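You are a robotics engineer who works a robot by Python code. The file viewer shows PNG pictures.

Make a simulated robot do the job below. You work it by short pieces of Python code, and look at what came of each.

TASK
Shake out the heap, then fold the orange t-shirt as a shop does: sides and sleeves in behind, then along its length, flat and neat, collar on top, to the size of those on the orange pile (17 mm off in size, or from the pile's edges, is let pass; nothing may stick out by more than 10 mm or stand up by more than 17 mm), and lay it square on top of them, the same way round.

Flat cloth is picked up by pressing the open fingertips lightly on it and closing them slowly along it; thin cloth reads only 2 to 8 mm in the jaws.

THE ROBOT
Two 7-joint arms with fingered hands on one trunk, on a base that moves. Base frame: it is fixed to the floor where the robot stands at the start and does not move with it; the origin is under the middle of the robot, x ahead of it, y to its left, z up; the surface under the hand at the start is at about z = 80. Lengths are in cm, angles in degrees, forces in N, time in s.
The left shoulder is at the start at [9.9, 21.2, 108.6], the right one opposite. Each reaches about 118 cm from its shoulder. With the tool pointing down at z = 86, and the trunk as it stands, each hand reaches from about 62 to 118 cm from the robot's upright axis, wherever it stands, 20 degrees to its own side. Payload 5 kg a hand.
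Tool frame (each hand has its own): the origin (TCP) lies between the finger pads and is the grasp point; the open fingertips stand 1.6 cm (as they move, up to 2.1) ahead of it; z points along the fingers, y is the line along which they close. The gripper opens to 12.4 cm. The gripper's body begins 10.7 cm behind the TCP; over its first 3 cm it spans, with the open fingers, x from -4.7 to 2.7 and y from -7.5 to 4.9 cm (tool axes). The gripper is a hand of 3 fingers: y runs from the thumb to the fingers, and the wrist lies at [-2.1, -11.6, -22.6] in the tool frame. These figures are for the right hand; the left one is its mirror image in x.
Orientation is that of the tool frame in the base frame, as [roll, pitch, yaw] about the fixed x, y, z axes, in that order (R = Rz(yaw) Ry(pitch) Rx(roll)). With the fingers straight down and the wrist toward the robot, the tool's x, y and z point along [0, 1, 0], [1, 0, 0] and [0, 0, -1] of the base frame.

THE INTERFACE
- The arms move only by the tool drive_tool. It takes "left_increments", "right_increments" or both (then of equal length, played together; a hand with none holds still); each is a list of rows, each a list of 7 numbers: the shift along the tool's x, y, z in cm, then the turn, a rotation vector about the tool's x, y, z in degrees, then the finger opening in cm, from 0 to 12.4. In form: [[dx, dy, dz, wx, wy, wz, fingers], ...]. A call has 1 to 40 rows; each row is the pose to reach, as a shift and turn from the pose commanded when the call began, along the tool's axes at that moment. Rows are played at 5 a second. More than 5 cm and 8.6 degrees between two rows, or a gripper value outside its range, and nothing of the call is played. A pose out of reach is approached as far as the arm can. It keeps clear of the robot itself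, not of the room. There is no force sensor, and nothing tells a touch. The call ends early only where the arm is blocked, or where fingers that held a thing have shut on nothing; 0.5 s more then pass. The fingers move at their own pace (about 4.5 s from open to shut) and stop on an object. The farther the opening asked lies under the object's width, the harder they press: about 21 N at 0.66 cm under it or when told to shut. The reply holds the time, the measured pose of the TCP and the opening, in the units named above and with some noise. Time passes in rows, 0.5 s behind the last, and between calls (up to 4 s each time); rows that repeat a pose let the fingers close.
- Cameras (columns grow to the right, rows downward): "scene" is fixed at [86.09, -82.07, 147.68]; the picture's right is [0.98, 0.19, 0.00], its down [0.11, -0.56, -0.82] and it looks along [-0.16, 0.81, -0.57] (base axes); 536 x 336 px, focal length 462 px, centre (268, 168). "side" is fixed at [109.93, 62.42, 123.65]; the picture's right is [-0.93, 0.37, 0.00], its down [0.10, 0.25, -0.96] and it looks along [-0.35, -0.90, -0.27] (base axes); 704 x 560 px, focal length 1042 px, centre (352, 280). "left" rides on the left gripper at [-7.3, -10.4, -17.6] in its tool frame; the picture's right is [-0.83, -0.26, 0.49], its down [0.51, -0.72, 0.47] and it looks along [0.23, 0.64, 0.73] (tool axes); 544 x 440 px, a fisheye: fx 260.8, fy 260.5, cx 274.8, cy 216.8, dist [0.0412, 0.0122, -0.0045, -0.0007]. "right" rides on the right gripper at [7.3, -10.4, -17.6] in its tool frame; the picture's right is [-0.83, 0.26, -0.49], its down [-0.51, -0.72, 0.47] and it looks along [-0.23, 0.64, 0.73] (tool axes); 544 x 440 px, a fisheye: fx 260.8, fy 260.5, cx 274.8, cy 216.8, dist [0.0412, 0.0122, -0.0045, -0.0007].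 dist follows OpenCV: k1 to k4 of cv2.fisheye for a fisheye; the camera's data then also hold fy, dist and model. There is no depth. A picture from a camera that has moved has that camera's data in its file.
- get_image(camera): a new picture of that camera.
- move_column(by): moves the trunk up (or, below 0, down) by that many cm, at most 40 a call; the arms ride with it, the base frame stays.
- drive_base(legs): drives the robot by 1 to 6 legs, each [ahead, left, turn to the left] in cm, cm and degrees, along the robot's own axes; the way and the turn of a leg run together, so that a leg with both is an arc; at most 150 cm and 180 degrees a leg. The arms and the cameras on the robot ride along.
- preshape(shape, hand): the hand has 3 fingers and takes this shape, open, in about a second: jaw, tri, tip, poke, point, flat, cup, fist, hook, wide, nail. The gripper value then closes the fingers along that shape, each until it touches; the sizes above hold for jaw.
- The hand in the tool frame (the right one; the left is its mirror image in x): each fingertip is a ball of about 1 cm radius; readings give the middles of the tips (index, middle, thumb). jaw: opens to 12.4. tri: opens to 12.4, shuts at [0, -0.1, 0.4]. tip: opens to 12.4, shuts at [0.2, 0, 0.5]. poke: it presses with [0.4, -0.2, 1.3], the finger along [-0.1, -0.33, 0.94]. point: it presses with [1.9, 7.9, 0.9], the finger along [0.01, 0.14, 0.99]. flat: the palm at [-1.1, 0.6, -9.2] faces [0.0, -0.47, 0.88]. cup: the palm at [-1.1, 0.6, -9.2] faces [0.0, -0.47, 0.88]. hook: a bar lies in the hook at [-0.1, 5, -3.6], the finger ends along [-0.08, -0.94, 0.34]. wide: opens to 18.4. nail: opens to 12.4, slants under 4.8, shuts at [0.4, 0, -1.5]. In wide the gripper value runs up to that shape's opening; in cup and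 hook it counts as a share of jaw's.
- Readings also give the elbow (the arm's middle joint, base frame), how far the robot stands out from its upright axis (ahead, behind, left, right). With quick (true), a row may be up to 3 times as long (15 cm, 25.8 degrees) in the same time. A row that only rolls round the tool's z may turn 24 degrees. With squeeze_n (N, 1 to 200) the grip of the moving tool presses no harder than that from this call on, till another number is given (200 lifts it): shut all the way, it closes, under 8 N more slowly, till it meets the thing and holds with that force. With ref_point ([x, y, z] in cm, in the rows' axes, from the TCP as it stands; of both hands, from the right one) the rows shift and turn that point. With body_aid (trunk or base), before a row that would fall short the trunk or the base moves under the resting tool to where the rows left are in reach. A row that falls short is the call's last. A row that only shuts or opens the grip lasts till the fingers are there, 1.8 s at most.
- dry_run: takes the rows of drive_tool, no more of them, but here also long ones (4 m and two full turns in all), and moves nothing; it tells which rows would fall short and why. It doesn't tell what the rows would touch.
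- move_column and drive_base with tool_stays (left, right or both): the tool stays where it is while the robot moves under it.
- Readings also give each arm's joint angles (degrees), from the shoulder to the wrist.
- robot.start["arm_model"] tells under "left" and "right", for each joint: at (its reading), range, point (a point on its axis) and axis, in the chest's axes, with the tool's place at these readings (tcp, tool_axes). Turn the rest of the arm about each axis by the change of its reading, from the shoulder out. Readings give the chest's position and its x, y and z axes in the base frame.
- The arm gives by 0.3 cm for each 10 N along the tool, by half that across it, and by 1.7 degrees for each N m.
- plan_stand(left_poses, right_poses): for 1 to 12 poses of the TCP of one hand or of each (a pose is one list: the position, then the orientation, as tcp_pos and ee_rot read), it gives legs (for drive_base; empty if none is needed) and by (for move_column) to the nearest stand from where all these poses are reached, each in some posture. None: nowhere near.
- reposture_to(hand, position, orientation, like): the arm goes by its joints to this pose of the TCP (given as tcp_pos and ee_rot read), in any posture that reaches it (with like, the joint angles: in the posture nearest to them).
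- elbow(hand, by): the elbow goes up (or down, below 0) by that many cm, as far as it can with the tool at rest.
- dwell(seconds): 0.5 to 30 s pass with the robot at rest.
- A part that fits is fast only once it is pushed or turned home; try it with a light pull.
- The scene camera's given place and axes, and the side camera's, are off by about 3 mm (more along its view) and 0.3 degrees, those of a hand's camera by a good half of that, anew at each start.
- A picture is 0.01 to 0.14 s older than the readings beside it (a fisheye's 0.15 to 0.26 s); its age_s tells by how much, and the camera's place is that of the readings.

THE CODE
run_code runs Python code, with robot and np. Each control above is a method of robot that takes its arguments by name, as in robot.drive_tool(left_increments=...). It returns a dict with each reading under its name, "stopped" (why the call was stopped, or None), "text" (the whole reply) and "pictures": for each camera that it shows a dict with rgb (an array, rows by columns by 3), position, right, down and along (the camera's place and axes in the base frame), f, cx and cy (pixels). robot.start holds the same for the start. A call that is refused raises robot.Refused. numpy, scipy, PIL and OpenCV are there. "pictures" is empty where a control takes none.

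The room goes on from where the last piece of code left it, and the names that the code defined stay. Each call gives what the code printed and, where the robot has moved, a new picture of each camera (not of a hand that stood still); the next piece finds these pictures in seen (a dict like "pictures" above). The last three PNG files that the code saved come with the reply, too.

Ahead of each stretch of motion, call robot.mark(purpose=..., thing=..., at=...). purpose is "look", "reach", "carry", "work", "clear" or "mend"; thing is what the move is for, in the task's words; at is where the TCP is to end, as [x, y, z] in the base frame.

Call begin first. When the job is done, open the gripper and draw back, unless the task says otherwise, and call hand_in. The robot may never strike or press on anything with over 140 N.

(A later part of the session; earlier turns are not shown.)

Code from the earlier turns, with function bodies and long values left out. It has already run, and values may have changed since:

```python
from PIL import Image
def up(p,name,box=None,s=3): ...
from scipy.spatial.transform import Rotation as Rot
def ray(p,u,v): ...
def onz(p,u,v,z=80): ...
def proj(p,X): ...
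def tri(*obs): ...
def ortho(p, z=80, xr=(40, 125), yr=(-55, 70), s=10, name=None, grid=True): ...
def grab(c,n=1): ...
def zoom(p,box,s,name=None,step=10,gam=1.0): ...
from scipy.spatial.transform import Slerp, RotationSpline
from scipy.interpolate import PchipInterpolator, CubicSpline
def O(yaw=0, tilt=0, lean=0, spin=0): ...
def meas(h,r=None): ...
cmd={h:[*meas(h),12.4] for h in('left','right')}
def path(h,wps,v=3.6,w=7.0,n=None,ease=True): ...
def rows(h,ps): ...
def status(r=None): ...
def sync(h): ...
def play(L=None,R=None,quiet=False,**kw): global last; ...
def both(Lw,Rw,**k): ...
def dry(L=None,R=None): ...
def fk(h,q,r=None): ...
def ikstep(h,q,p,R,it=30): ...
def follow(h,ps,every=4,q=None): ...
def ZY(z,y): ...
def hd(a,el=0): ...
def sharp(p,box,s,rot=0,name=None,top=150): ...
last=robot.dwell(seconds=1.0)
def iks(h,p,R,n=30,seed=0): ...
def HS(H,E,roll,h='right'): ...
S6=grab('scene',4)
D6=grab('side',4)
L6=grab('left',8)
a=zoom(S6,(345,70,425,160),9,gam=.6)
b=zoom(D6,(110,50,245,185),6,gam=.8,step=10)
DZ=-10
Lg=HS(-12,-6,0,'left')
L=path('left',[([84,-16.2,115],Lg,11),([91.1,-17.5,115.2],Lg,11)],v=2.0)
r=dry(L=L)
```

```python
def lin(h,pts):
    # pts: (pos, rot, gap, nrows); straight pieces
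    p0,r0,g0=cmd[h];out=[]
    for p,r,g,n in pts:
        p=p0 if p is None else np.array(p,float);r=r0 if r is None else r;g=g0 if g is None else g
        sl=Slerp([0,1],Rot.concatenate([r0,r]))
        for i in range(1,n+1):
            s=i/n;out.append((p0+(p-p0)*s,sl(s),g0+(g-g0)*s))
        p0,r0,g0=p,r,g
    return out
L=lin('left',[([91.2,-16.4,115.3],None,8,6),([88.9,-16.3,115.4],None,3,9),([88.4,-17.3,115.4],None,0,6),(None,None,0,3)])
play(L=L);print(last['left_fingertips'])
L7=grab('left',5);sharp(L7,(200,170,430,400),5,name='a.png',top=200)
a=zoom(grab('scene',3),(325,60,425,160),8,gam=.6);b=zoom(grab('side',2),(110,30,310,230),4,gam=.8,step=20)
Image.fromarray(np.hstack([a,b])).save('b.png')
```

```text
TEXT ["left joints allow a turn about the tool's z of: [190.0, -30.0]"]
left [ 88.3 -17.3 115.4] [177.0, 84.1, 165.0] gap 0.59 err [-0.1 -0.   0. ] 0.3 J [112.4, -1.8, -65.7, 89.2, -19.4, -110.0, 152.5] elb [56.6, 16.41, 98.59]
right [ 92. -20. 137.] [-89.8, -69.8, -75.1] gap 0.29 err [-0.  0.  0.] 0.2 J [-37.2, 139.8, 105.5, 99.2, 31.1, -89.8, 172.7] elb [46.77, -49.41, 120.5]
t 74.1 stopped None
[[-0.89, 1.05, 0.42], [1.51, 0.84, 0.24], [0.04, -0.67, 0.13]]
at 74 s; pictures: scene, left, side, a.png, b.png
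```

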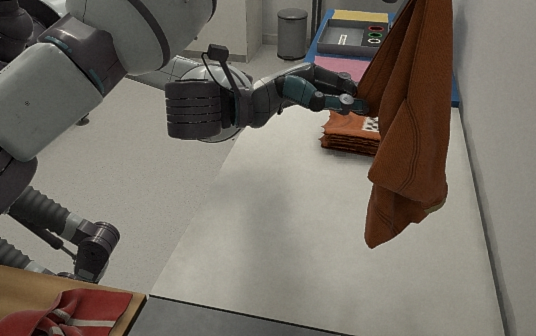

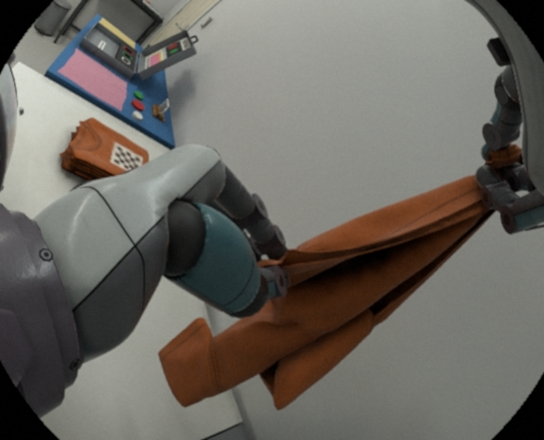

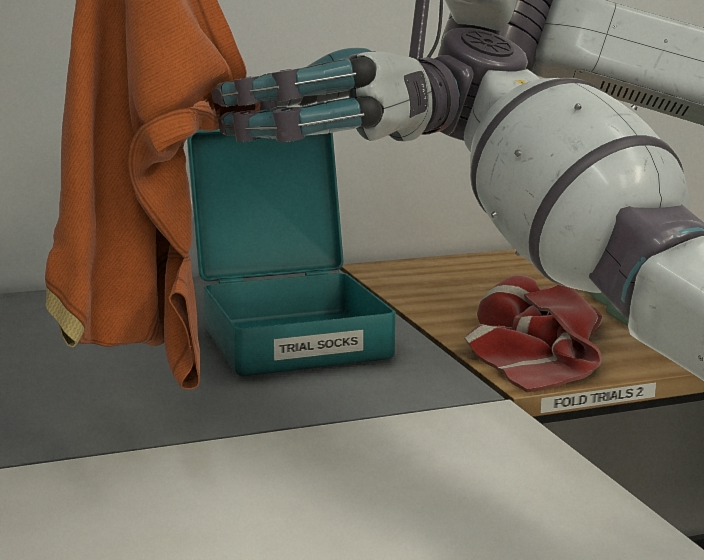

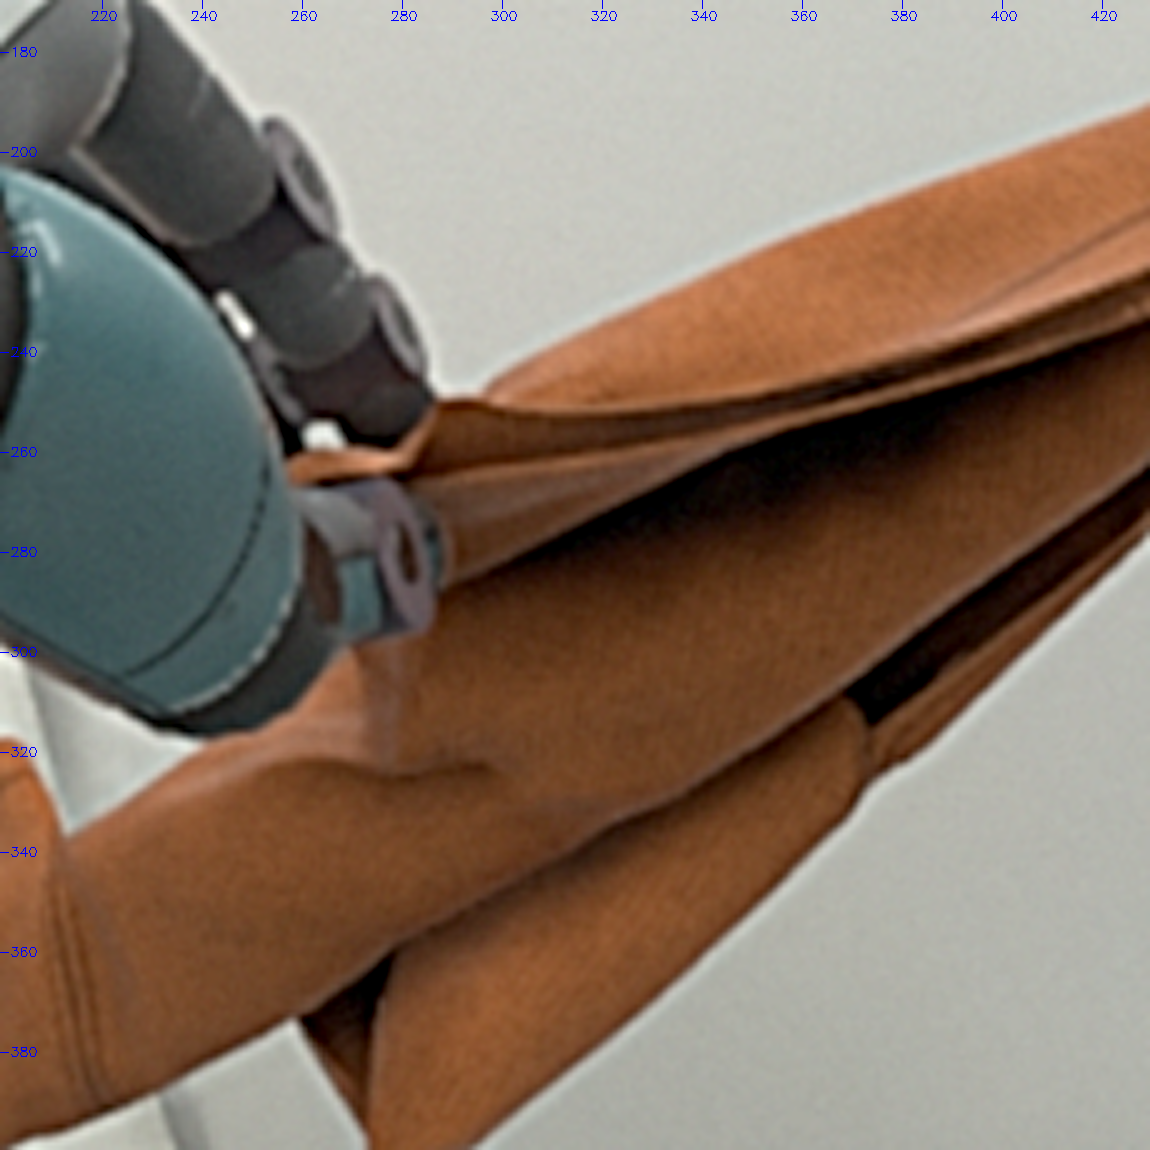

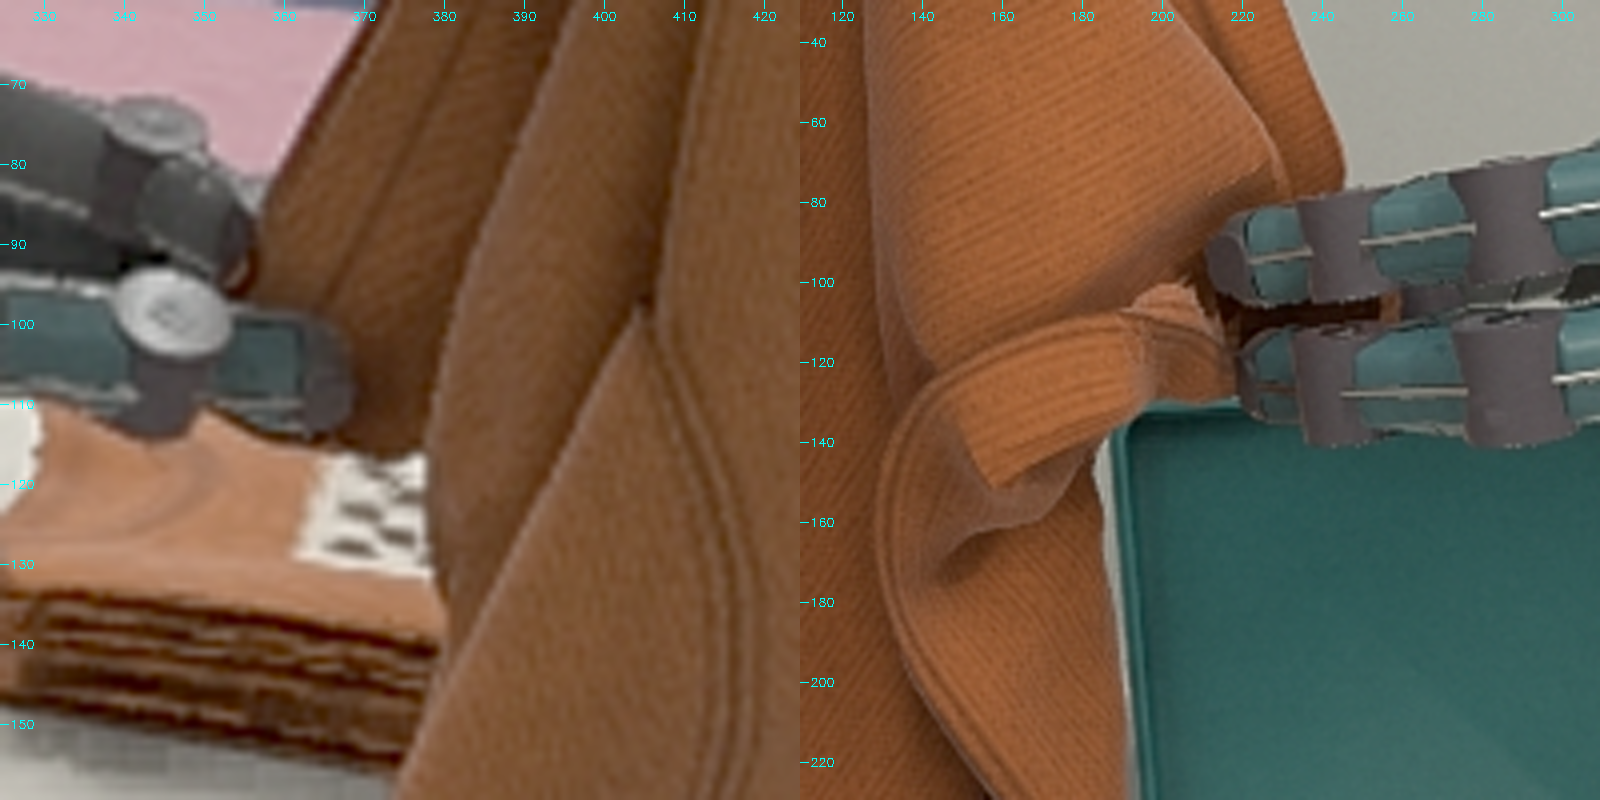

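```python
Lw=[([88,-7,120],O(-15,45,-40)),([91,4.5,132],O(-25,35,-10))]
Rw=[([91.5,-20,135],HS(35,-3,30)),([91,-19.5,132],HS(58,-12,65))]
L,Rr=both(Lw,Rw,v=2.6,w=6)
print(len(L),np.array([np.linalg.norm(a[0]-b[0]) for a,b in zip(L,Rr)]))
follow('left',L,6);follow('right',Rr,6);r=dry(L,Rr)
```

```text
26 [22.  21.9 21.6 21.3 21.  20.7 20.4 20.1 19.8 19.5 19.3 19.1 18.9 18.8
 18.7 18.7 18.7 18.8 18.8 18.9 19.3 20.  21.1 22.6 23.6 24. ]
0 [ 88.4 -17.3 115.4] [ 112.   -1.  -66.   90.  -19. -109.  152.] 0.0 elb [56.6 16.8 98.6] wr [ 63.7 -23.6 115.5]
6 [ 88.1 -15.7 116. ] [114.  15. -71. 104. -12. -85. 139.] 0.0 elb [ 56.3  30.2 100.1] wr [ 63.2 -11.5 113.3]
12 [ 88.  -11.4 117.8] [123.  32. -75. 107.   4. -48. 122.] 0.0 elb [ 52.2  43.9 106.7] wr [ 67.4   3.5 116.7]
18 [ 88.1  -5.6 121.1] [ 152.   40. -105.   98.   35.  -12.   99.] 0.0 elb [ 45.5  49.  124.8] wr [ 73.   14.3 125.7]
24 [ 90.9   4.1 131.6] [ 170.   23. -147.   98.   34.    6.  126.] 36.0 elb [ 44.4  37.9 137.4] wr [ 75.1  14.8 115.5]
25 [ 91.    4.5 132. ] [ 170.   23. -147.   98.   19.    6.  141.] 36.4 elb [ 44.3  38.4 137.3] wr [ 75.4  15.4 115.7]
0 [ 92.  -20.  136.9] [-38. 140. 106.  99.  31. -90. 172.] 0.0 elb [ 46.9 -49.5 120.3] wr [ 67.2 -14.8 139. ]
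6 [ 91.6 -20.  135.6] [-40. 135. 111. 100.  43. -79. 166.] 0.0 elb [ 44.8 -52.7 118.2] wr [ 66.6 -20.8 139.8]
12 [ 91.4 -20.  134.3] [-42. 133. 115.  96.  60. -75. 158.] 0.0 elb [ 43.9 -53.8 117.4] wr [ 67.8 -25.8 142. ]
18 [ 91.1 -19.8 133.1] [-42. 135. 119.  88.  77. -78. 152.] 0.0 elb [ 44.6 -53.  117.6] wr [ 70.7 -29.5 144.6]
24 [ 91.  -19.5 132. ] [-42. 137. 121.  79.  90. -84. 146.] 0.0 elb [ 46.  -51.5 117.7] wr [ 74.4 -32.8 146. ]
25 [ 91.  -19.5 132. ] [-42. 137. 121.  79.  90. -84. 146.] 0.0 elb [ 46.  -51.4 117.7] wr [ 74.6 -32.9 146.1]
every row is in reach
left fingertips at the last pose, as now bent (base frame): [[91.5, 3.2, 132.3], [92.5, 5.3, 132.0], [90.5, 4.8, 131.4]]
right fingertips at the last pose, as now bent (base frame): [[92.1, -19.8, 131.6], [90.2, -18.9, 130.5], [90.8, -19.0, 132.6]]
at 74 s; pictures: scene, side
```

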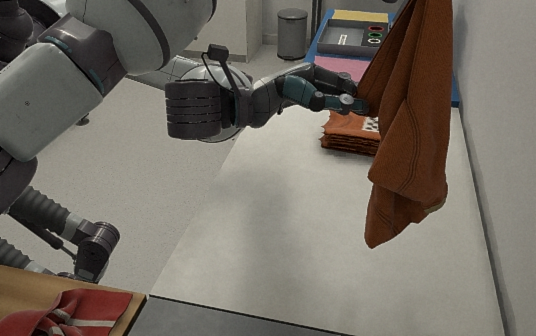

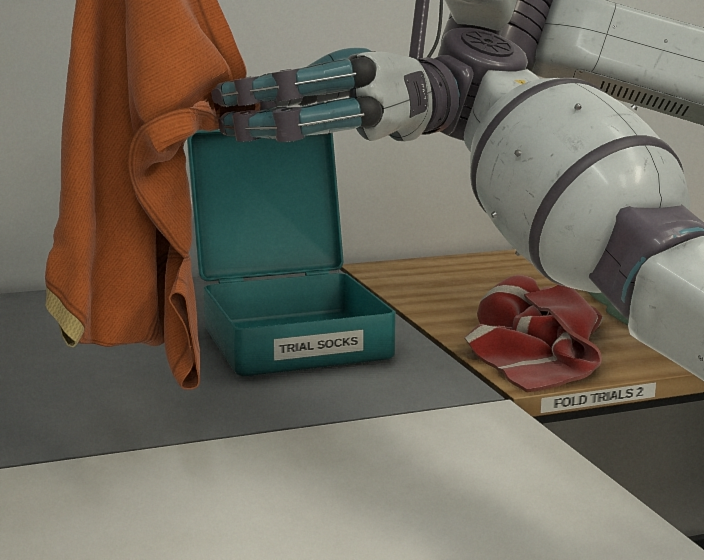

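```python
Lw=[([88.5,-6,121],HS(-15,-35,45,'left')),([91,4.5,132],O(-20,35,-5))]
L,Rr=both(Lw,Rw,v=2.6,w=6)
print(len(L),np.array([np.linalg.norm(a[0]-b[0]) for a,b in zip(L,Rr)]))
q=follow('left',L,4);r=dry(L,Rr)
if 'every row is in reach' in r and q[5]<-30:
    robot.mark(purpose='work',thing='spread the t-shirt by its two hem corners',at=[91,4.5,132])
    play(L,Rr)
```

```text
38 [21.9 21.6 21.2 20.8 20.5 20.4 20.3 20.3 20.3 20.4 20.3 20.3 20.4 20.5
 20.6 20.7 20.8 21.  21.2 21.4 21.6 21.9 22.1 22.3 22.6 22.8 23.  23.2
 23.4 23.5 23.7 23.8 23.9 24.  24.  24.  24.  24. ]
0 [ 88.4 -17.  115.5] [ 112.   -2.  -65.   89.  -19. -111.  153.] 0.0 elb [56.6 16.3 98.6] wr [ 63.9 -23.8 116.2]
4 [ 88.4 -12.2 117.7] [ 107.   -9.  -44.   88.  -22. -115.  143.] 1.7 elb [55.1 11.3 95.9] wr [ 65.5 -20.  125.5]
8 [ 88.5  -7.6 120. ] [ 106.  -23.  -13.   82.  -43. -115.  126.] 6.2 elb [52.2  1.7 96.7] wr [ 71.3 -11.2 134.6]
12 [ 88.5  -4.7 122. ] [ 110.  -23.   -5.   81.  -45. -115.  114.] 8.9 elb [53.1  2.2 99.6] wr [ 72.7  -5.4 138.6]
16 [ 88.7  -2.2 123.9] [ 108.  -23.   -9.   88.  -40. -115.   95.] 0.7 elb [52.6  2.  97.9] wr [ 68.5  -6.  138.5]
20 [ 89.   -0.  125.8] [ 107.  -17.  -10.   94.  -31. -110.   77.] 0.0 elb [53.9  6.3 96.6] wr [ 66.9  -1.7 138.3]
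24 [ 89.4   1.8 127.6] [ 107.  -12.  -10.   97.  -18. -104.   59.] 0.0 elb [55.2 10.9 96.3] wr [ 66.5   3.5 138.5]
28 [ 89.9   3.3 129.2] [108.  -6.  -9.  97.  -4. -98.  42.] 0.0 elb [56.1 15.3 97.1] wr [ 67.2   8.6 139.5]
32 [ 90.4   4.2 130.7] [111.  -2.  -8.  94.  12. -94.  24.] 0.0 elb [56.9 19.2 99.1] wr [ 69.   13.  141.3]
36 [ 91.    4.5 131.9] [114.   1.  -8.  89.  25. -92.   7.] 0.0 elb [ 57.4  21.8 101.8] wr [ 71.3  15.8 143.5]
37 [ 91.    4.5 132. ] [114.   2.  -8.  88.  25. -92.   6.] 0.0 elb [ 57.4  22.  102. ] wr [ 71.5  16.  143.6]
left hand would fall short: row 6, 7, 8, 9, 10, 11, 12, 13, 14, 15, 16 (row 6: the arm would meet the other arm; short by 1.5 cm and 6.0 degrees; another posture of the arm reaches the last pose; with body_aid the robot looks for a place from which the rows are in reach)
left fingertips at the last pose, as now bent (base frame): [[91.7, 3.3, 132.2], [92.3, 5.5, 132.1], [90.5, 4.7, 131.5]]
right fingertips at the last pose, as now bent (base frame): [[92.1, -19.8, 131.6], [90.2, -18.9, 130.5], [90.8, -19.0, 132.6]]
at 74 s; pictures: scene, side
```

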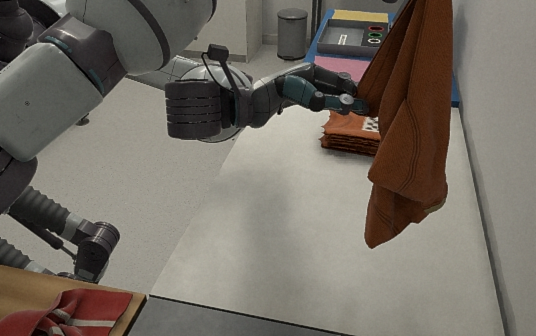

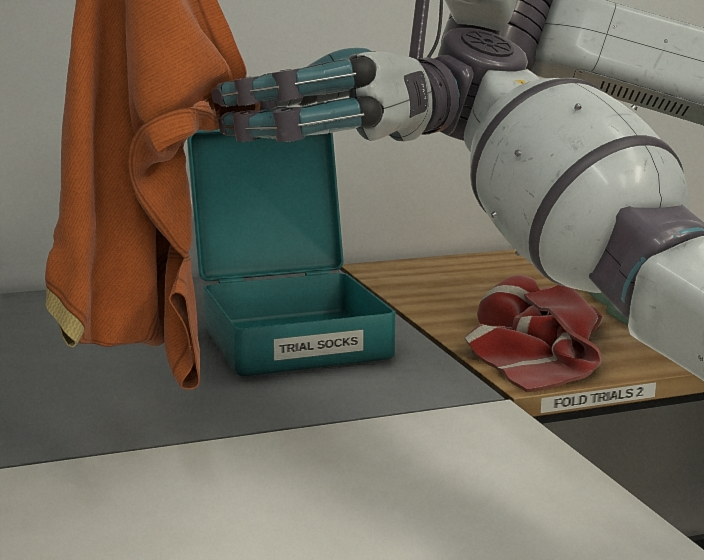

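```python
Lw=[([88.5,-6,121],HS(-28,-24,-22,'left')),([91,4.5,132],O(-20,35,-10))]
L,Rr=both(Lw,Rw,v=2.6,w=6)
print(len(L),np.array([np.linalg.norm(a[0]-b[0]) for a,b in zip(L,Rr)]))
q=follow('left',L,4);r=dry(L,Rr)
if 'every row is in reach' in r and q[5]<-30:
    robot.mark(purpose='work',thing='spread the t-shirt by its two hem corners',at=[91,4.5,132])
    play(L,Rr)
```

```text
21 [21.9 21.4 20.8 20.4 20.2 20.1 20.1 20.1 20.2 20.4 20.7 21.1 21.5 21.9
 22.3 22.8 23.2 23.5 23.8 24.  24. ]
0 [ 88.4 -16.9 115.6] [ 113.   -1.  -65.   90.  -19. -110.  152.] 0.0 elb [56.7 17.  98.7] wr [ 63.8 -23.2 115.8]
4 [ 88.4 -10.  118.7] [ 115.   12.  -63.  102.   -6. -101.  134.] 0.0 elb [ 56.8  28.2 101.2] wr [ 63.1 -11.3 120.3]
8 [ 88.6  -4.4 122.2] [120.  24. -60. 107.  11. -88. 115.] 0.0 elb [ 54.9  37.7 105.2] wr [ 63.7  -0.5 125.9]
12 [ 89.1  -0.  125.8] [125.  33. -60. 105.  28. -72.  92.] 0.0 elb [ 51.9  44.4 109.6] wr [ 65.8   8.5 131.4]
16 [ 90.1   3.2 129.5] [132.  37. -61.  97.  50. -60.  61.] 0.0 elb [ 49.8  47.2 114.6] wr [ 69.4  15.1 138.1]
20 [ 91.    4.5 132. ] [137.  35. -62.  87.  66. -58.  37.] 0.0 elb [ 49.7  46.2 118. ] wr [ 72.4  17.7 143.2]
every row is in reach
left fingertips at the last pose, as now bent (base frame): [[91.6, 3.3, 132.3], [92.4, 5.4, 132.0], [90.5, 4.7, 131.4]]
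right fingertips at the last pose, as now bent (base frame): [[92.1, -19.8, 131.6], [90.2, -18.9, 130.5], [90.8, -19.0, 132.6]]
TEXT ["left joints allow a turn about the tool's z of: [120.0, -160.0]", "right joints allow a turn about the tool's z of: [50.0, -360.0]"]
left [ 91.    4.5 132. ] [144.5, 8.3, 64.3] gap 0.32 err [-0. -0.  0.] 0.2 J [136.7, 35.1, -61.7, 87.6, 65.7, -58.6, 36.7] elb [49.82, 46.1, 117.82]
right [ 90.9 -19.4 132. ] [-103.3, -24.3, -26.2] gap 0.29 err [-0.1  0.1 -0. ] 0.3 J [-40.1, 136.3, 117.0, 78.8, 93.0, -82.2, 145.9] elb [45.19, -51.89, 119.0]
t 79.0 stopped None
at 79 s; pictures: scene, right, left, side
```

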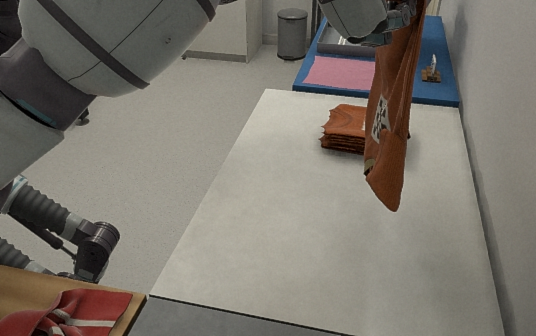

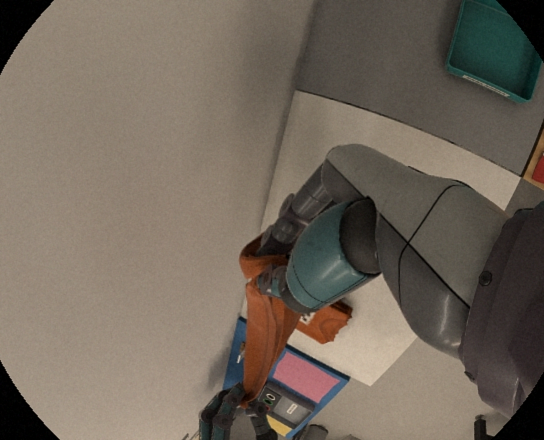

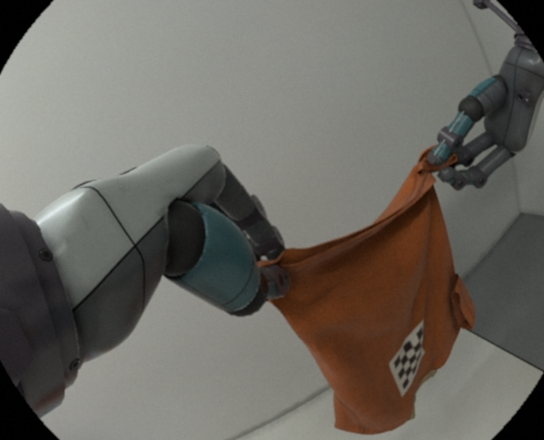

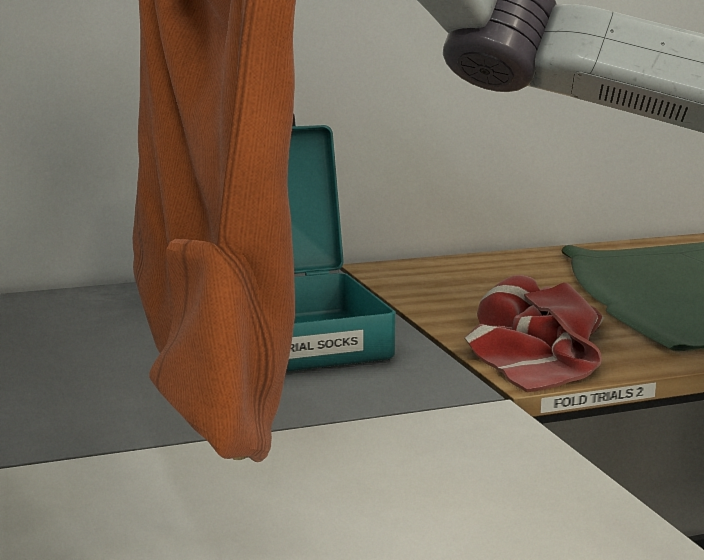

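```python
L8=grab('left',8);R8=grab('right',8);S8=grab('scene',3);D8=grab('side',3)
sharp(L8,(250,120,500,440),4,name='a.png',top=170)
sharp(R8,(200,220,330,430),5,name='b.png',top=170)
for u in [(262,462),(222,458),(150,375),(178,240),(140,290)]:
    o,d=ray(D8,u[0],u[1]-10);print(u,[(o+d*(y-o[1])/d[1]) for y in (8,4,-8,-20)])
for u in [(394,211),(366,178),(367,165)]:
    o,d=ray(S8,*u);print(u,[(o+d*(y-o[1])/d[1]) for y in (-8,-16,-22,-26)])
```

```text
(262, 462) [array([94.1,  8. , 97.4]), array([92.9,  4. , 95.5]), array([89.4, -8. , 89.7]), array([ 86. , -20. ,  83.9])]
(222, 458) [array([96.5,  8. , 98.1]), array([95.5,  4. , 96.2]), array([92.5, -8. , 90.6]), array([ 89.6, -20. ,  84.9])]
(150, 375) [array([100.4,   8. , 103.7]), array([ 99.7,   4. , 102.3]), array([97.6, -8. , 97.9]), array([ 95.5, -20. ,  93.5])]
(178, 240) [array([ 98.5,   8. , 111.2]), array([ 97.6,   4. , 110.3]), array([ 95.1,  -8. , 107.5]), array([ 92.6, -20. , 104.8])]
(140, 290) [array([100.7,   8. , 108.6]), array([100. ,   4. , 107.5]), array([ 97.9,  -8. , 104.2]), array([ 95.9, -20. , 100.9])]
(394, 211) [array([97.3, -8. , 88.4]), array([ 96.1, -16. ,  94.8]), array([ 95.2, -22. ,  99.6]), array([ 94.6, -26. , 102.8])]
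(366, 178) [array([91. , -8. , 95.6]), array([ 90.5, -16. , 101.2]), array([ 90.1, -22. , 105.5]), array([ 89.8, -26. , 108.3])]
(367, 165) [array([90.8, -8. , 98.6]), array([ 90.3, -16. , 103.9]), array([ 89.9, -22. , 107.9]), array([ 89.7, -26. , 110.5])]
at 82 s; pictures: a.png, b.png
```

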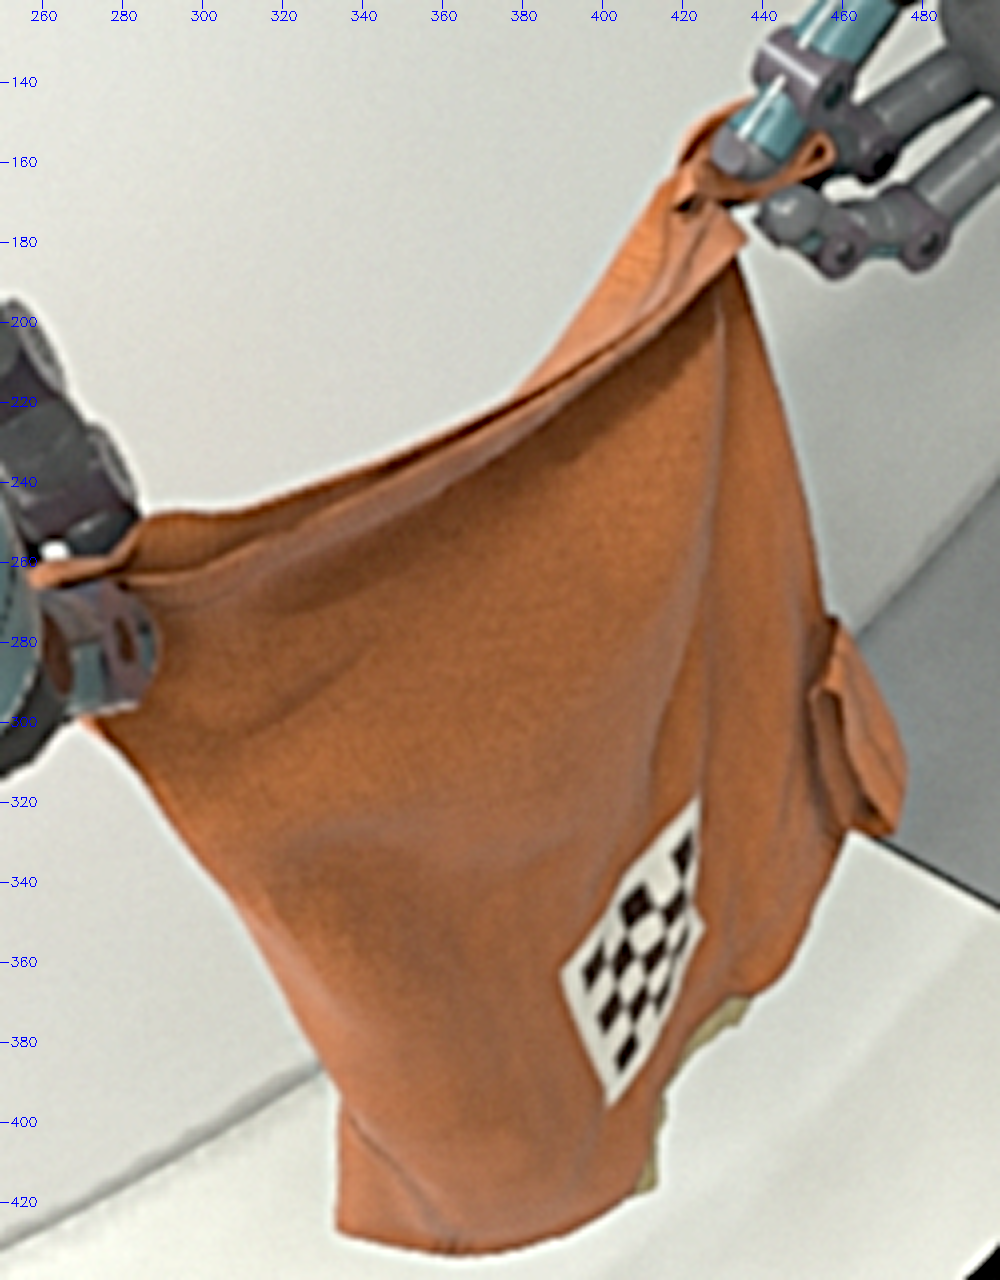

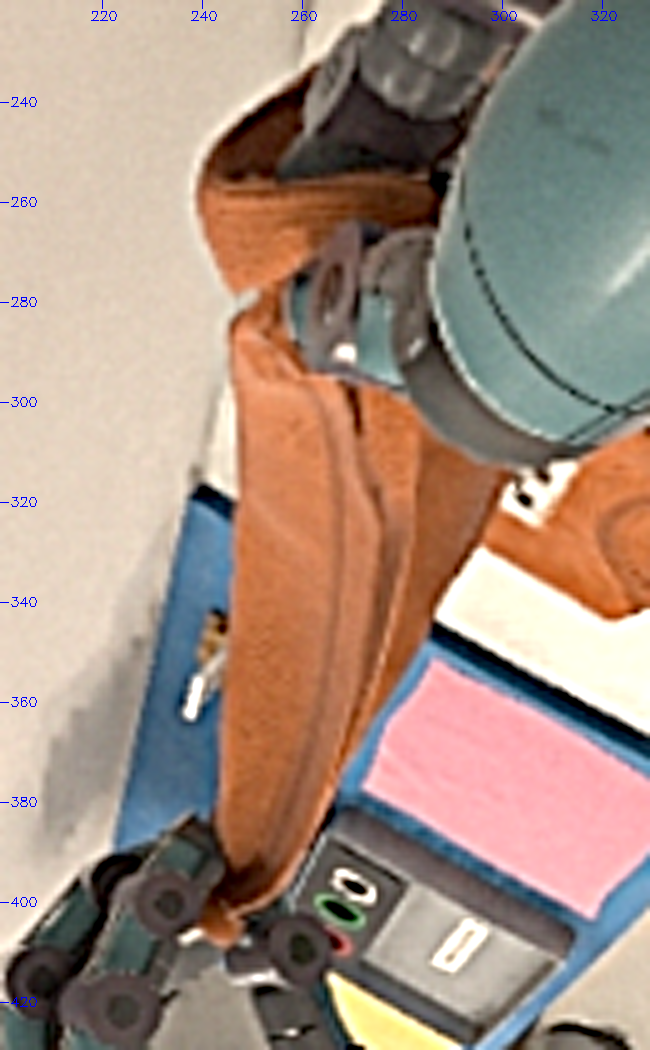

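```python
L,Rr=both([([90,4.5,130],O(-22,35,-8))],[([90,-21,130.5],HS(68,-12,72))],v=1.5,w=4)
pl,ql,_=L[-1];pr,qr,_=Rr[-1]
for d in [(5,0,4),(-4,0,-3),(5,0,4),(-4,0,-3),(5,0,4),(-4,0,-3),(0,0,0),(0,0,0)]:
    d=np.array(d,float);L.append((pl+d,ql,0));Rr.append((pr+d,qr,0))
r=dry(L,Rr)
if 'every row is in reach' in r:
    robot.mark(purpose='work',thing='shake out the orange t-shirt',at=[90,4.5,130])
    play(L,Rr,quick=True)
```

```text
every row is in reach
left fingertips at the last pose, as now bent (base frame): [[90.7, 3.3, 130.3], [91.4, 5.5, 130.0], [89.6, 4.7, 129.4]]
right fingertips at the last pose, as now bent (base frame): [[91.1, -21.1, 129.9], [88.9, -20.6, 129.1], [89.8, -20.5, 131.2]]
TEXT ["left joints allow a turn about the tool's z of: [130.0, -170.0]", "right joints allow a turn about the tool's z of: [50.0, -100.0]"]
left [ 90.2   4.5 129.9] [144.7, 6.6, 63.4] gap 0.32 err [ 0.2 -0.  -0.1] 0.1 J [135.8, 36.7, -62.6, 90.5, 65.5, -57.9, 36.4] elb [49.31, 47.19, 116.91]
right [ 90.2 -20.9 130.4] [-102.7, -17.4, -18.0] gap 0.29 err [ 0.2  0.1 -0.1] 0.2 J [-39.1, 135.8, 114.5, 72.1, 105.2, -85.2, 136.2] elb [44.89, -52.19, 119.3]
t 86.7 stopped None
at 87 s; pictures: scene, right, left, side
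```

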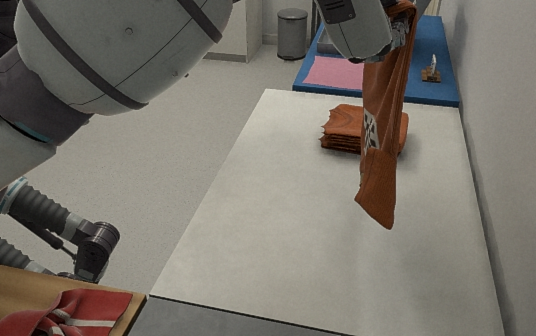

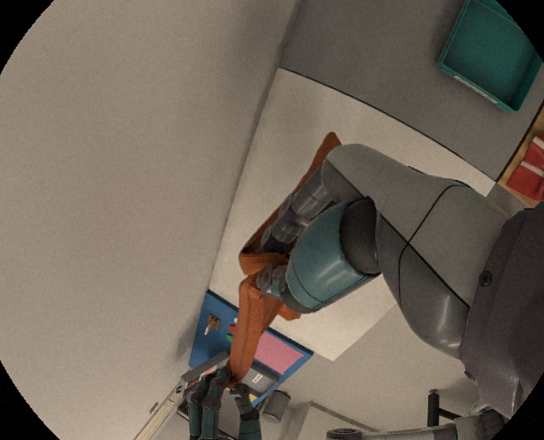

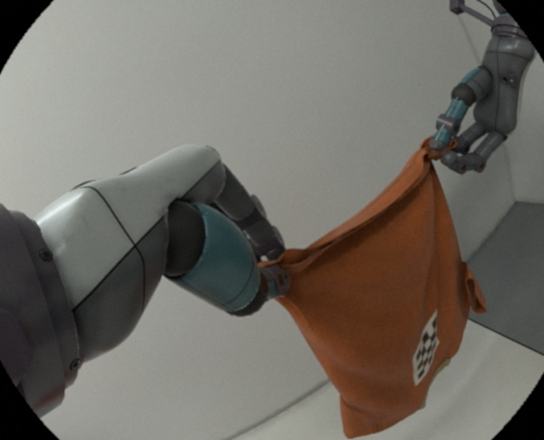

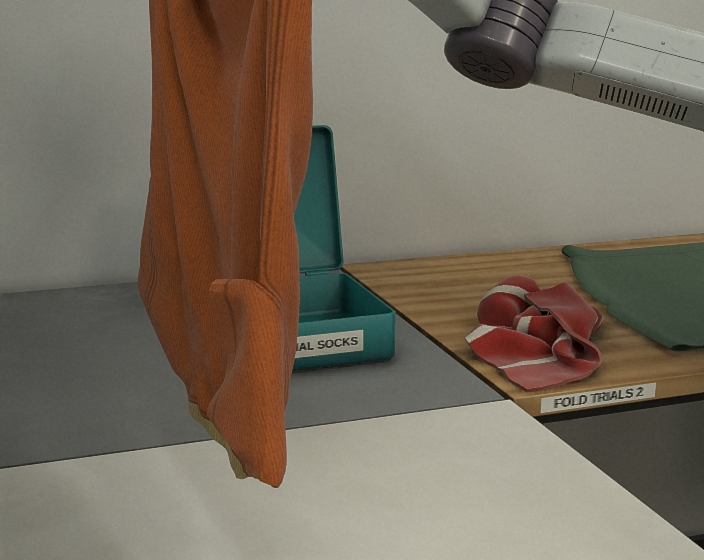

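```python
def laypath(x0,Hr):
    Lw=[([x0-6,4,126],O(-22,42,-8)),([x0,4,120.5],O(-22,45,-8)),([x0-2,4.5,116.5],None),([x0-12,6.5,106.5],None),([x0-26,7.3,93.5],O(-25,38,-8)),([x0-37,7.3,84.8],O(-30,28,-8)),([x0-40.5,7.3,83],O(-30,25,-8))]
    Rw=[([x0-6,-21.5,126.5],HS(52,-8,62)),([x0,-21.5,121],HS(Hr,-5,55)),([x0-2,-21,117],None),([x0-12,-19,107],HS(55,-15,65)),([x0-26,-18.2,94],HS(72,-35,80)),([x0-37,-18.2,85.4],HS(80,-52,88)),([x0-40.5,-18.2,83.6],HS(80,-55,90))]
    return Lw,Rw
def sync2(Lw,Rw,v=3.0,w=6.5,ease=True):
    # both hands pass their waypoints at the same times
    D=[]
    for h,wps in(('left',Lw),('right',Rw)):
        p0,r0,g0=cmd[h];P=[p0];Rs=[r0];G=[g0]
        for wp in wps:
            wp=list(wp)+[None]*(3-len(wp))
            P.append(P[-1] if wp[0] is None else np.array(wp[0],float));Rs.append(Rs[-1] if wp[1] is None else wp[1]);G.append(G[-1] if wp[2] is None else wp[2])
        D.append((np.array(P),Rs,G))
    d=[max(max(np.linalg.norm(P[i+1]-P[i])/v,np.degrees((Rs[i].inv()*Rs[i+1]).magnitude())/w,.3) for P,Rs,G in D) for i in range(len(Lw))]
    T=np.r_[0,np.cumsum(d)];N=int(np.ceil(T[-1]*1.05+(2 if ease else 0)))
    s=np.arange(1,N+1)/N
    if ease:
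        a=min(.35,2.5/N); vv=1/(1-a)
        s=np.where(s<a,vv*s*s/(2*a),np.where(s>1-a,1-vv*(1-s)**2/(2*a),vv*(s-a/2)))
    t=np.clip(s*T[-1],0,T[-1]);out=[]
    for P,Rs,G in D:
        pp=PchipInterpolator(T,P)(t);rr=Slerp(T,Rot.concatenate(Rs))(t);gg=np.interp(t,T,G)
        out.append([(pp[i],rr[i],float(gg[i])) for i in range(N)])
    return out
for x0,Hr in((107,42),(105,45)):
    L,Rr=sync2(*laypath(x0,Hr),v=2.6)
    print(len(L));follow('left',L,6);follow('right',Rr,4);r=dry(L,Rr)
```

```text
33
0 [ 90.5   4.5 129.9] [136.  37. -63.  90.  65. -57.  36.] 0.0 elb [ 49.5  47.1 116.9] wr [ 71.9  17.6 141.2]
6 [103.4   4.  124.6] [129.  30. -64.  74.  61. -40.  27.] 0.0 elb [ 52.8  42.3 112.6] wr [ 83.6  17.7 132.8]
12 [102.    5.2 112.9] [118.  35. -63.  84.  49. -34.  36.] 0.0 elb [ 50.7  46.2 104.6] wr [ 82.   19.  120.3]
18 [ 91.1   6.8 102.7] [106.  45. -60. 105.  36. -37.  48.] 0.0 elb [44.1 53.  97.7] wr [ 71.5  20.8 111. ]
24 [80.1  7.3 92.7] [ 96.  53. -60. 120.  31. -40.  53.] 0.0 elb [37.6 57.6 94.4] wr [ 62.   21.7 103.3]
30 [68.3  7.3 83.9] [ 91.  60. -64. 131.  34. -43.  53.] 0.0 elb [32.7 60.9 94.3] wr [53.4 21.9 98.4]
32 [66.5  7.3 83. ] [ 90.  60. -65. 133.  33. -45.  54.] 0.0 elb [32.1 61.2 94.2] wr [52.  21.7 98.1]
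0 [ 90.5 -21.  130.4] [-39. 136. 114.  72. 104. -84. 137.] 0.0 elb [ 44.9 -52.2 119.2] wr [ 77.6 -37.2 145.2]
4 [ 99.  -21.5 127.6] [-41. 138. 111.  70.  93. -72. 141.] 0.0 elb [ 46.7 -50.6 118. ] wr [ 81.3 -34.5 140.5]
8 [106.9 -21.5 121.5] [-45. 141. 105.  70.  76. -58. 152.] 0.0 elb [ 48.6 -48.7 115.5] wr [ 85.4 -30.1 131.8]
12 [102.  -20.3 113.4] [-49. 135. 104.  82.  77. -58. 155.] 0.0 elb [ 46.  -52.6 112.2] wr [ 81.7 -29.9 125.4]
16 [ 94.7 -19.  106.7] [-52. 130. 104.  90.  86. -63. 151.] 0.0 elb [ 43.3 -55.6 110.4] wr [ 78.2 -30.9 122. ]
20 [ 87.5 -18.4  99.8] [-53. 127. 101.  96.  91. -72. 149.] 0.0 elb [ 41.8 -57.1 109.9] wr [ 75.4 -29.8 119.1]
24 [ 80.1 -18.2  93.2] [-54. 126.  98. 102.  94. -80. 148.] 0.0 elb [ 40.7 -58.  109.2] wr [ 72.8 -28.  115.5]
28 [ 72.4 -18.2  87. ] [-54. 125.  93. 111.  91. -88. 155.] 0.0 elb [ 40.4 -58.3 108.9] wr [ 68.1 -23.8 111.4]
32 [ 66.5 -18.2  83.6] [-54. 124.  90. 118.  89. -92. 162.] 0.0 elb [ 40.  -58.6 108.5] wr [ 63.8 -21.2 108.7]
every row is in reach
left fingertips at the last pose, as now bent (base frame): [[67.1, 6.1, 83.1], [68.1, 8.2, 82.9], [66.0, 7.6, 82.5]]
right fingertips at the last pose, as now bent (base frame): [[67.3, -18.8, 82.8], [64.9, -18.5, 82.8], [66.5, -17.4, 83.9]]
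32
0 [ 90.5   4.5 129.9] [136.  37. -63.  90.  65. -57.  36.] 0.0 elb [ 49.4  47.1 116.8] wr [ 71.9  17.6 141.1]
6 [103.2   4.  123.2] [128.  31. -64.  76.  59. -39.  29.] 0.0 elb [ 52.6  42.9 111.6] wr [ 83.3  17.7 131.1]
12 [ 98.5   5.6 111.5] [116.  39. -62.  92.  44. -36.  41.] 0.0 elb [ 49.   48.5 103.2] wr [ 78.4  19.3 118.8]
18 [ 87.5   7.  101.2] [104.  48. -60. 111.  34. -39.  51.] 0.0 elb [42.2 54.8 97.2] wr [ 68.1  21.  109.8]
24 [76.3  7.3 91.2] [ 95.  56. -61. 125.  30. -41.  55.] 0.0 elb [35.9 59.  94.6] wr [ 58.7  21.8 102.4]
30 [65.   7.3 83.2] [ 90.  62. -65. 135.  31. -45.  56.] 0.0 elb [31.4 61.7 94.6] wr [50.3 21.8 98.2]
31 [64.5  7.3 83. ] [ 90.  62. -65. 136.  31. -46.  56.] 0.0 elb [31.3 61.8 94.6] wr [50.  21.7 98.1]
0 [ 90.5 -21.  130.4] [-39. 136. 114.  73. 104. -84. 137.] 0.0 elb [ 44.9 -52.3 119.2] wr [ 77.5 -37.2 145.1]
4 [ 98.6 -21.5 126.7] [-42. 137. 110.  75.  90. -69. 145.] 0.0 elb [ 45.9 -51.7 117.4] wr [ 80.1 -33.8 139.1]
8 [104.7 -21.4 119.8] [-47. 138. 106.  76.  76. -57. 152.] 0.0 elb [ 47.2 -50.9 114. ] wr [ 83.4 -30.9 130. ]
12 [ 98.5 -19.9 112. ] [-51. 132. 105.  87.  80. -59. 154.] 0.0 elb [ 44.3 -54.5 111.4] wr [ 79.2 -30.7 124.6]
16 [ 91.1 -18.8 105.2] [-53. 127. 104.  95.  87. -66. 152.] 0.0 elb [ 41.8 -57.1 110.1] wr [ 75.5 -30.7 121.4]
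20 [ 83.8 -18.3  98.3] [-53. 125. 101. 101.  91. -74. 150.] 0.0 elb [ 40.4 -58.3 109.6] wr [ 72.9 -29.5 118.3]
24 [ 76.3 -18.2  91.7] [-54. 124.  97. 107.  93. -82. 152.] 0.0 elb [ 39.5 -59.  109. ] wr [ 69.7 -27.1 114.6]
28 [ 68.4 -18.2  85.6] [-54. 124.  93. 116.  90. -90. 158.] 0.0 elb [ 39.5 -59.  108.6] wr [ 64.9 -22.7 110.4]
31 [ 64.5 -18.2  83.6] [-54. 123.  91. 121.  89. -92. 164.] 0.0 elb [ 39.1 -59.3 108.3] wr [ 61.8 -21.2 108.7]
every row is in reach
left fingertips at the last pose, as now bent (base frame): [[65.1, 6.1, 83.1], [66.1, 8.2, 82.9], [64.0, 7.6, 82.5]]
right fingertips at the last pose, as now bent (base frame): [[65.3, -18.8, 82.8], [62.9, -18.5, 82.8], [64.5, -17.4, 83.9]]
at 91 s; pictures: scene, side
```

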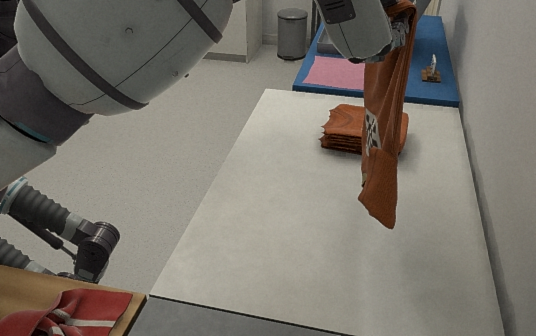

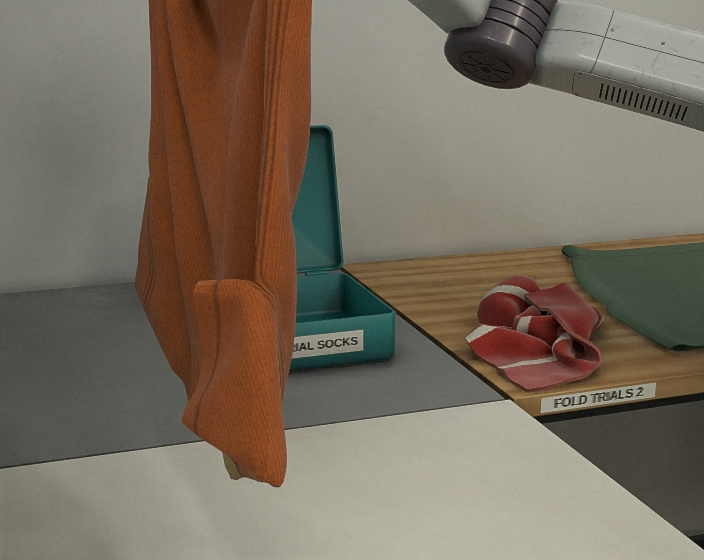

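```python
x0=107
Lw=[([x0-6,4,126.5],O(-22,42,-8)),([x0,4,122],O(-22,45,-8)),([x0-3.5,4.7,117],None),([x0-16,6.8,104.5],None)]
Rw=[([x0-6,-21.5,127],HS(52,-8,62)),([x0,-21.5,122.5],HS(42,-5,55)),([x0-3.5,-20.8,117.5],None),([x0-16,-18.7,105],HS(58,-18,68))]
L,Rr=sync2(Lw,Rw,v=2.4)
r=dry(L,Rr)
if 'every row is in reach' in r:
    robot.mark(purpose='carry',thing='lay the orange t-shirt flat, print down',at=[66,7.3,83])
    play(L,Rr)
    ortho(grab('scene',2),z=80.5,xr=(55,120),yr=(-38,25),s=14,name='a.png')
```

```text
every row is in reach
left fingertips at the last pose, as now bent (base frame): [[91.7, 5.7, 105.0], [92.4, 7.8, 104.7], [90.7, 7.0, 103.9]]
right fingertips at the last pose, as now bent (base frame): [[92.1, -19.1, 104.5], [90.0, -18.3, 103.6], [90.9, -18.2, 105.6]]
TEXT ["left joints allow a turn about the tool's z of: [20.0, -140.0]", "right joints allow a turn about the tool's z of: [80.0, -100.0]"]
left [ 91.    6.8 104.5] [134.7, 5.7, 62.3] gap 0.32 err [ 0. -0. -0.] 0.1 J [105.2, 45.0, -58.2, 106.0, 33.5, -37.9, 49.1] elb [44.2, 52.8, 97.58]
right [ 91.  -18.7 105. ] [-109.4, -21.1, -24.9] gap 0.29 err [ 0. -0.  0.] 0.2 J [-47.3, 127.0, 96.0, 94.2, 91.2, -62.1, 151.0] elb [41.3, -57.21, 112.8]
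t 100.8 stopped None
at 101 s; pictures: scene, right, left, side, a.png
```

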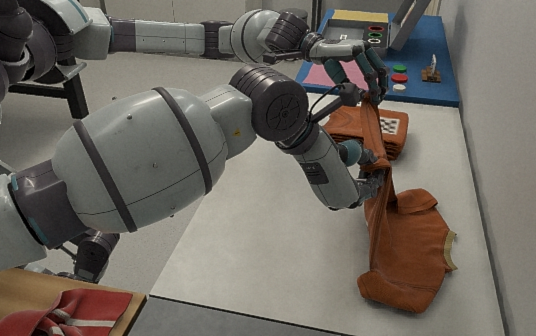

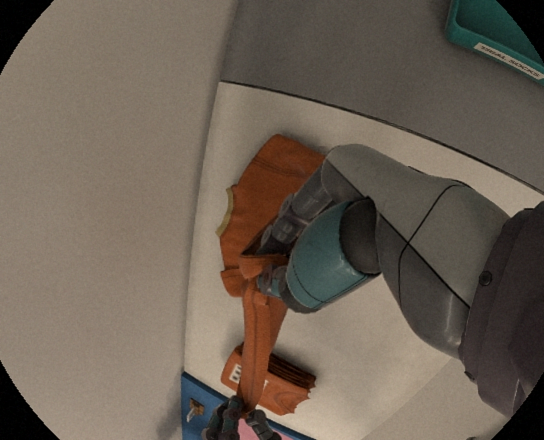

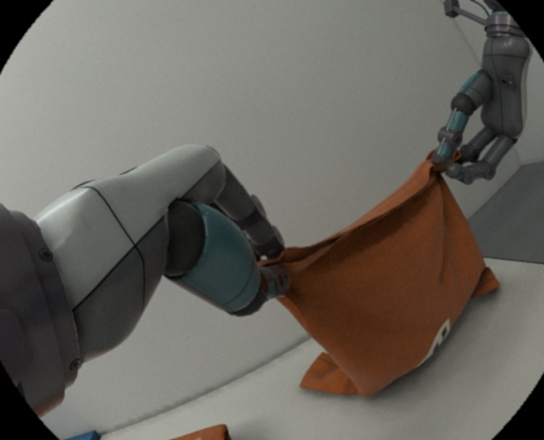

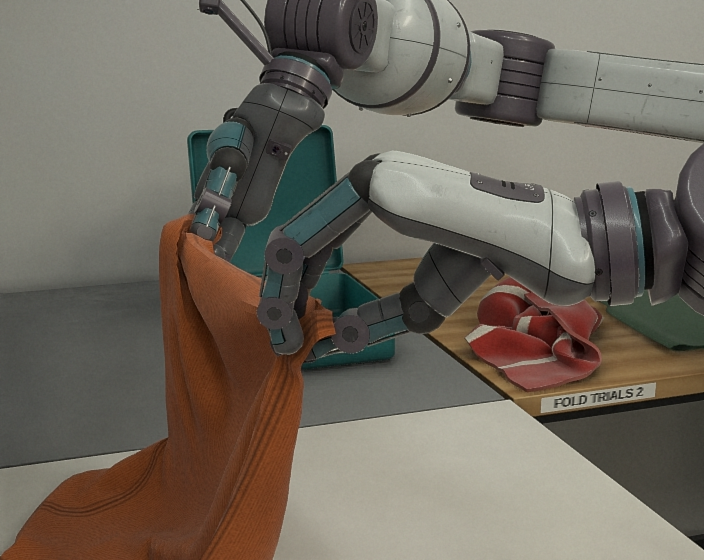

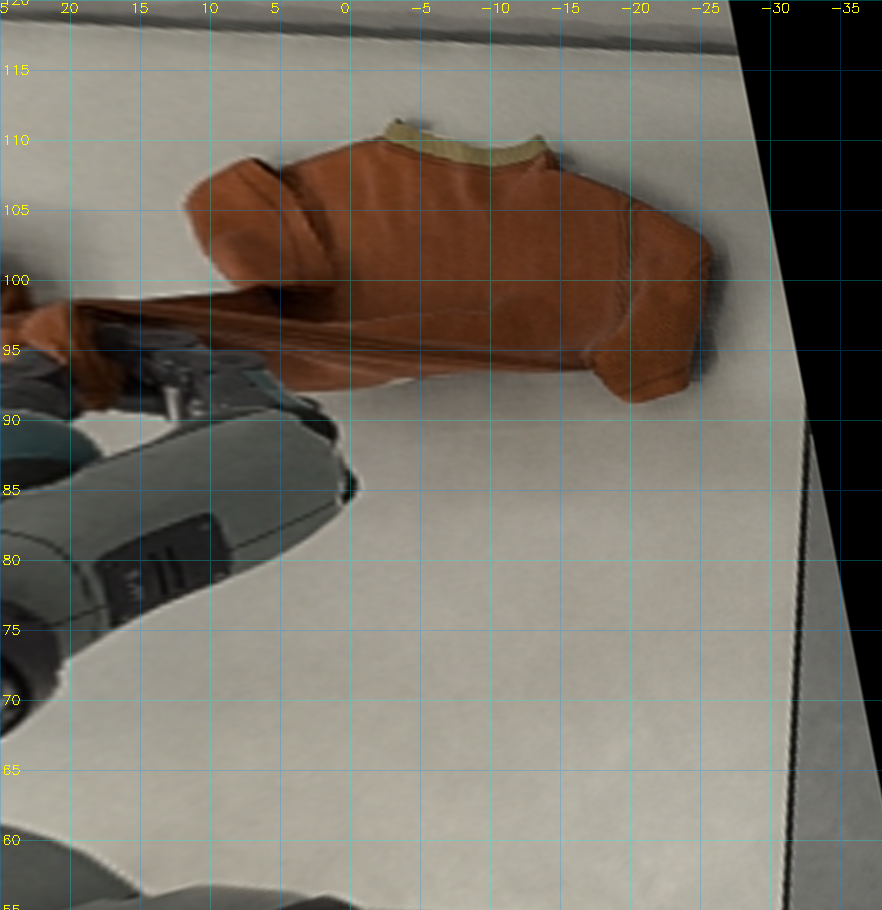

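```python
Lw=[([80,6.6,93.5],O(-25,38,-8)),([71.5,6.5,85.3],O(-30,28,-8)),([66.5,6.5,83],O(-30,25,-8))]
Rw=[([80,-19.2,94],HS(72,-35,80)),([71.5,-19.3,85.9],HS(80,-52,88)),([66.5,-19.3,83.7],HS(80,-55,90))]
L,Rr=sync2(Lw,Rw,v=2.4)
r=dry(L,Rr)
if 'every row is in reach' in r:
    play(L,Rr)
    ortho(grab('scene',2),z=80.5,xr=(55,120),yr=(-38,25),s=14,name='a.png')
```

```text
every row is in reach
left fingertips at the last pose, as now bent (base frame): [[67.1, 5.3, 83.1], [68.1, 7.4, 82.9], [66.0, 6.8, 82.5]]
right fingertips at the last pose, as now bent (base frame): [[67.3, -19.9, 82.9], [64.9, -19.6, 82.9], [66.5, -18.5, 84.0]]
TEXT ["left joints allow a turn about the tool's z of: [30.0, -110.0]", "right joints allow a turn about the tool's z of: [20.0, -120.0]"]
left [66.5  6.5 83. ] [154.8, 7.2, 56.4] gap 0.32 err [ 0. -0.  0.] 0.2 J [89.8, 59.3, -64.7, 132.9, 32.6, -45.7, 53.9] elb [32.7, 60.6, 93.81]
right [ 66.5 -19.3  83.8] [-144.9, -0.1, -9.9] gap 0.29 err [ 0.  -0.   0.1] 0.2 J [-47.7, 123.5, 82.7, 117.6, 91.3, -88.3, 160.8] elb [39.11, -59.1, 111.4]
t 105.1 stopped None
at 105 s; pictures: scene, right, left, side, a.png
```

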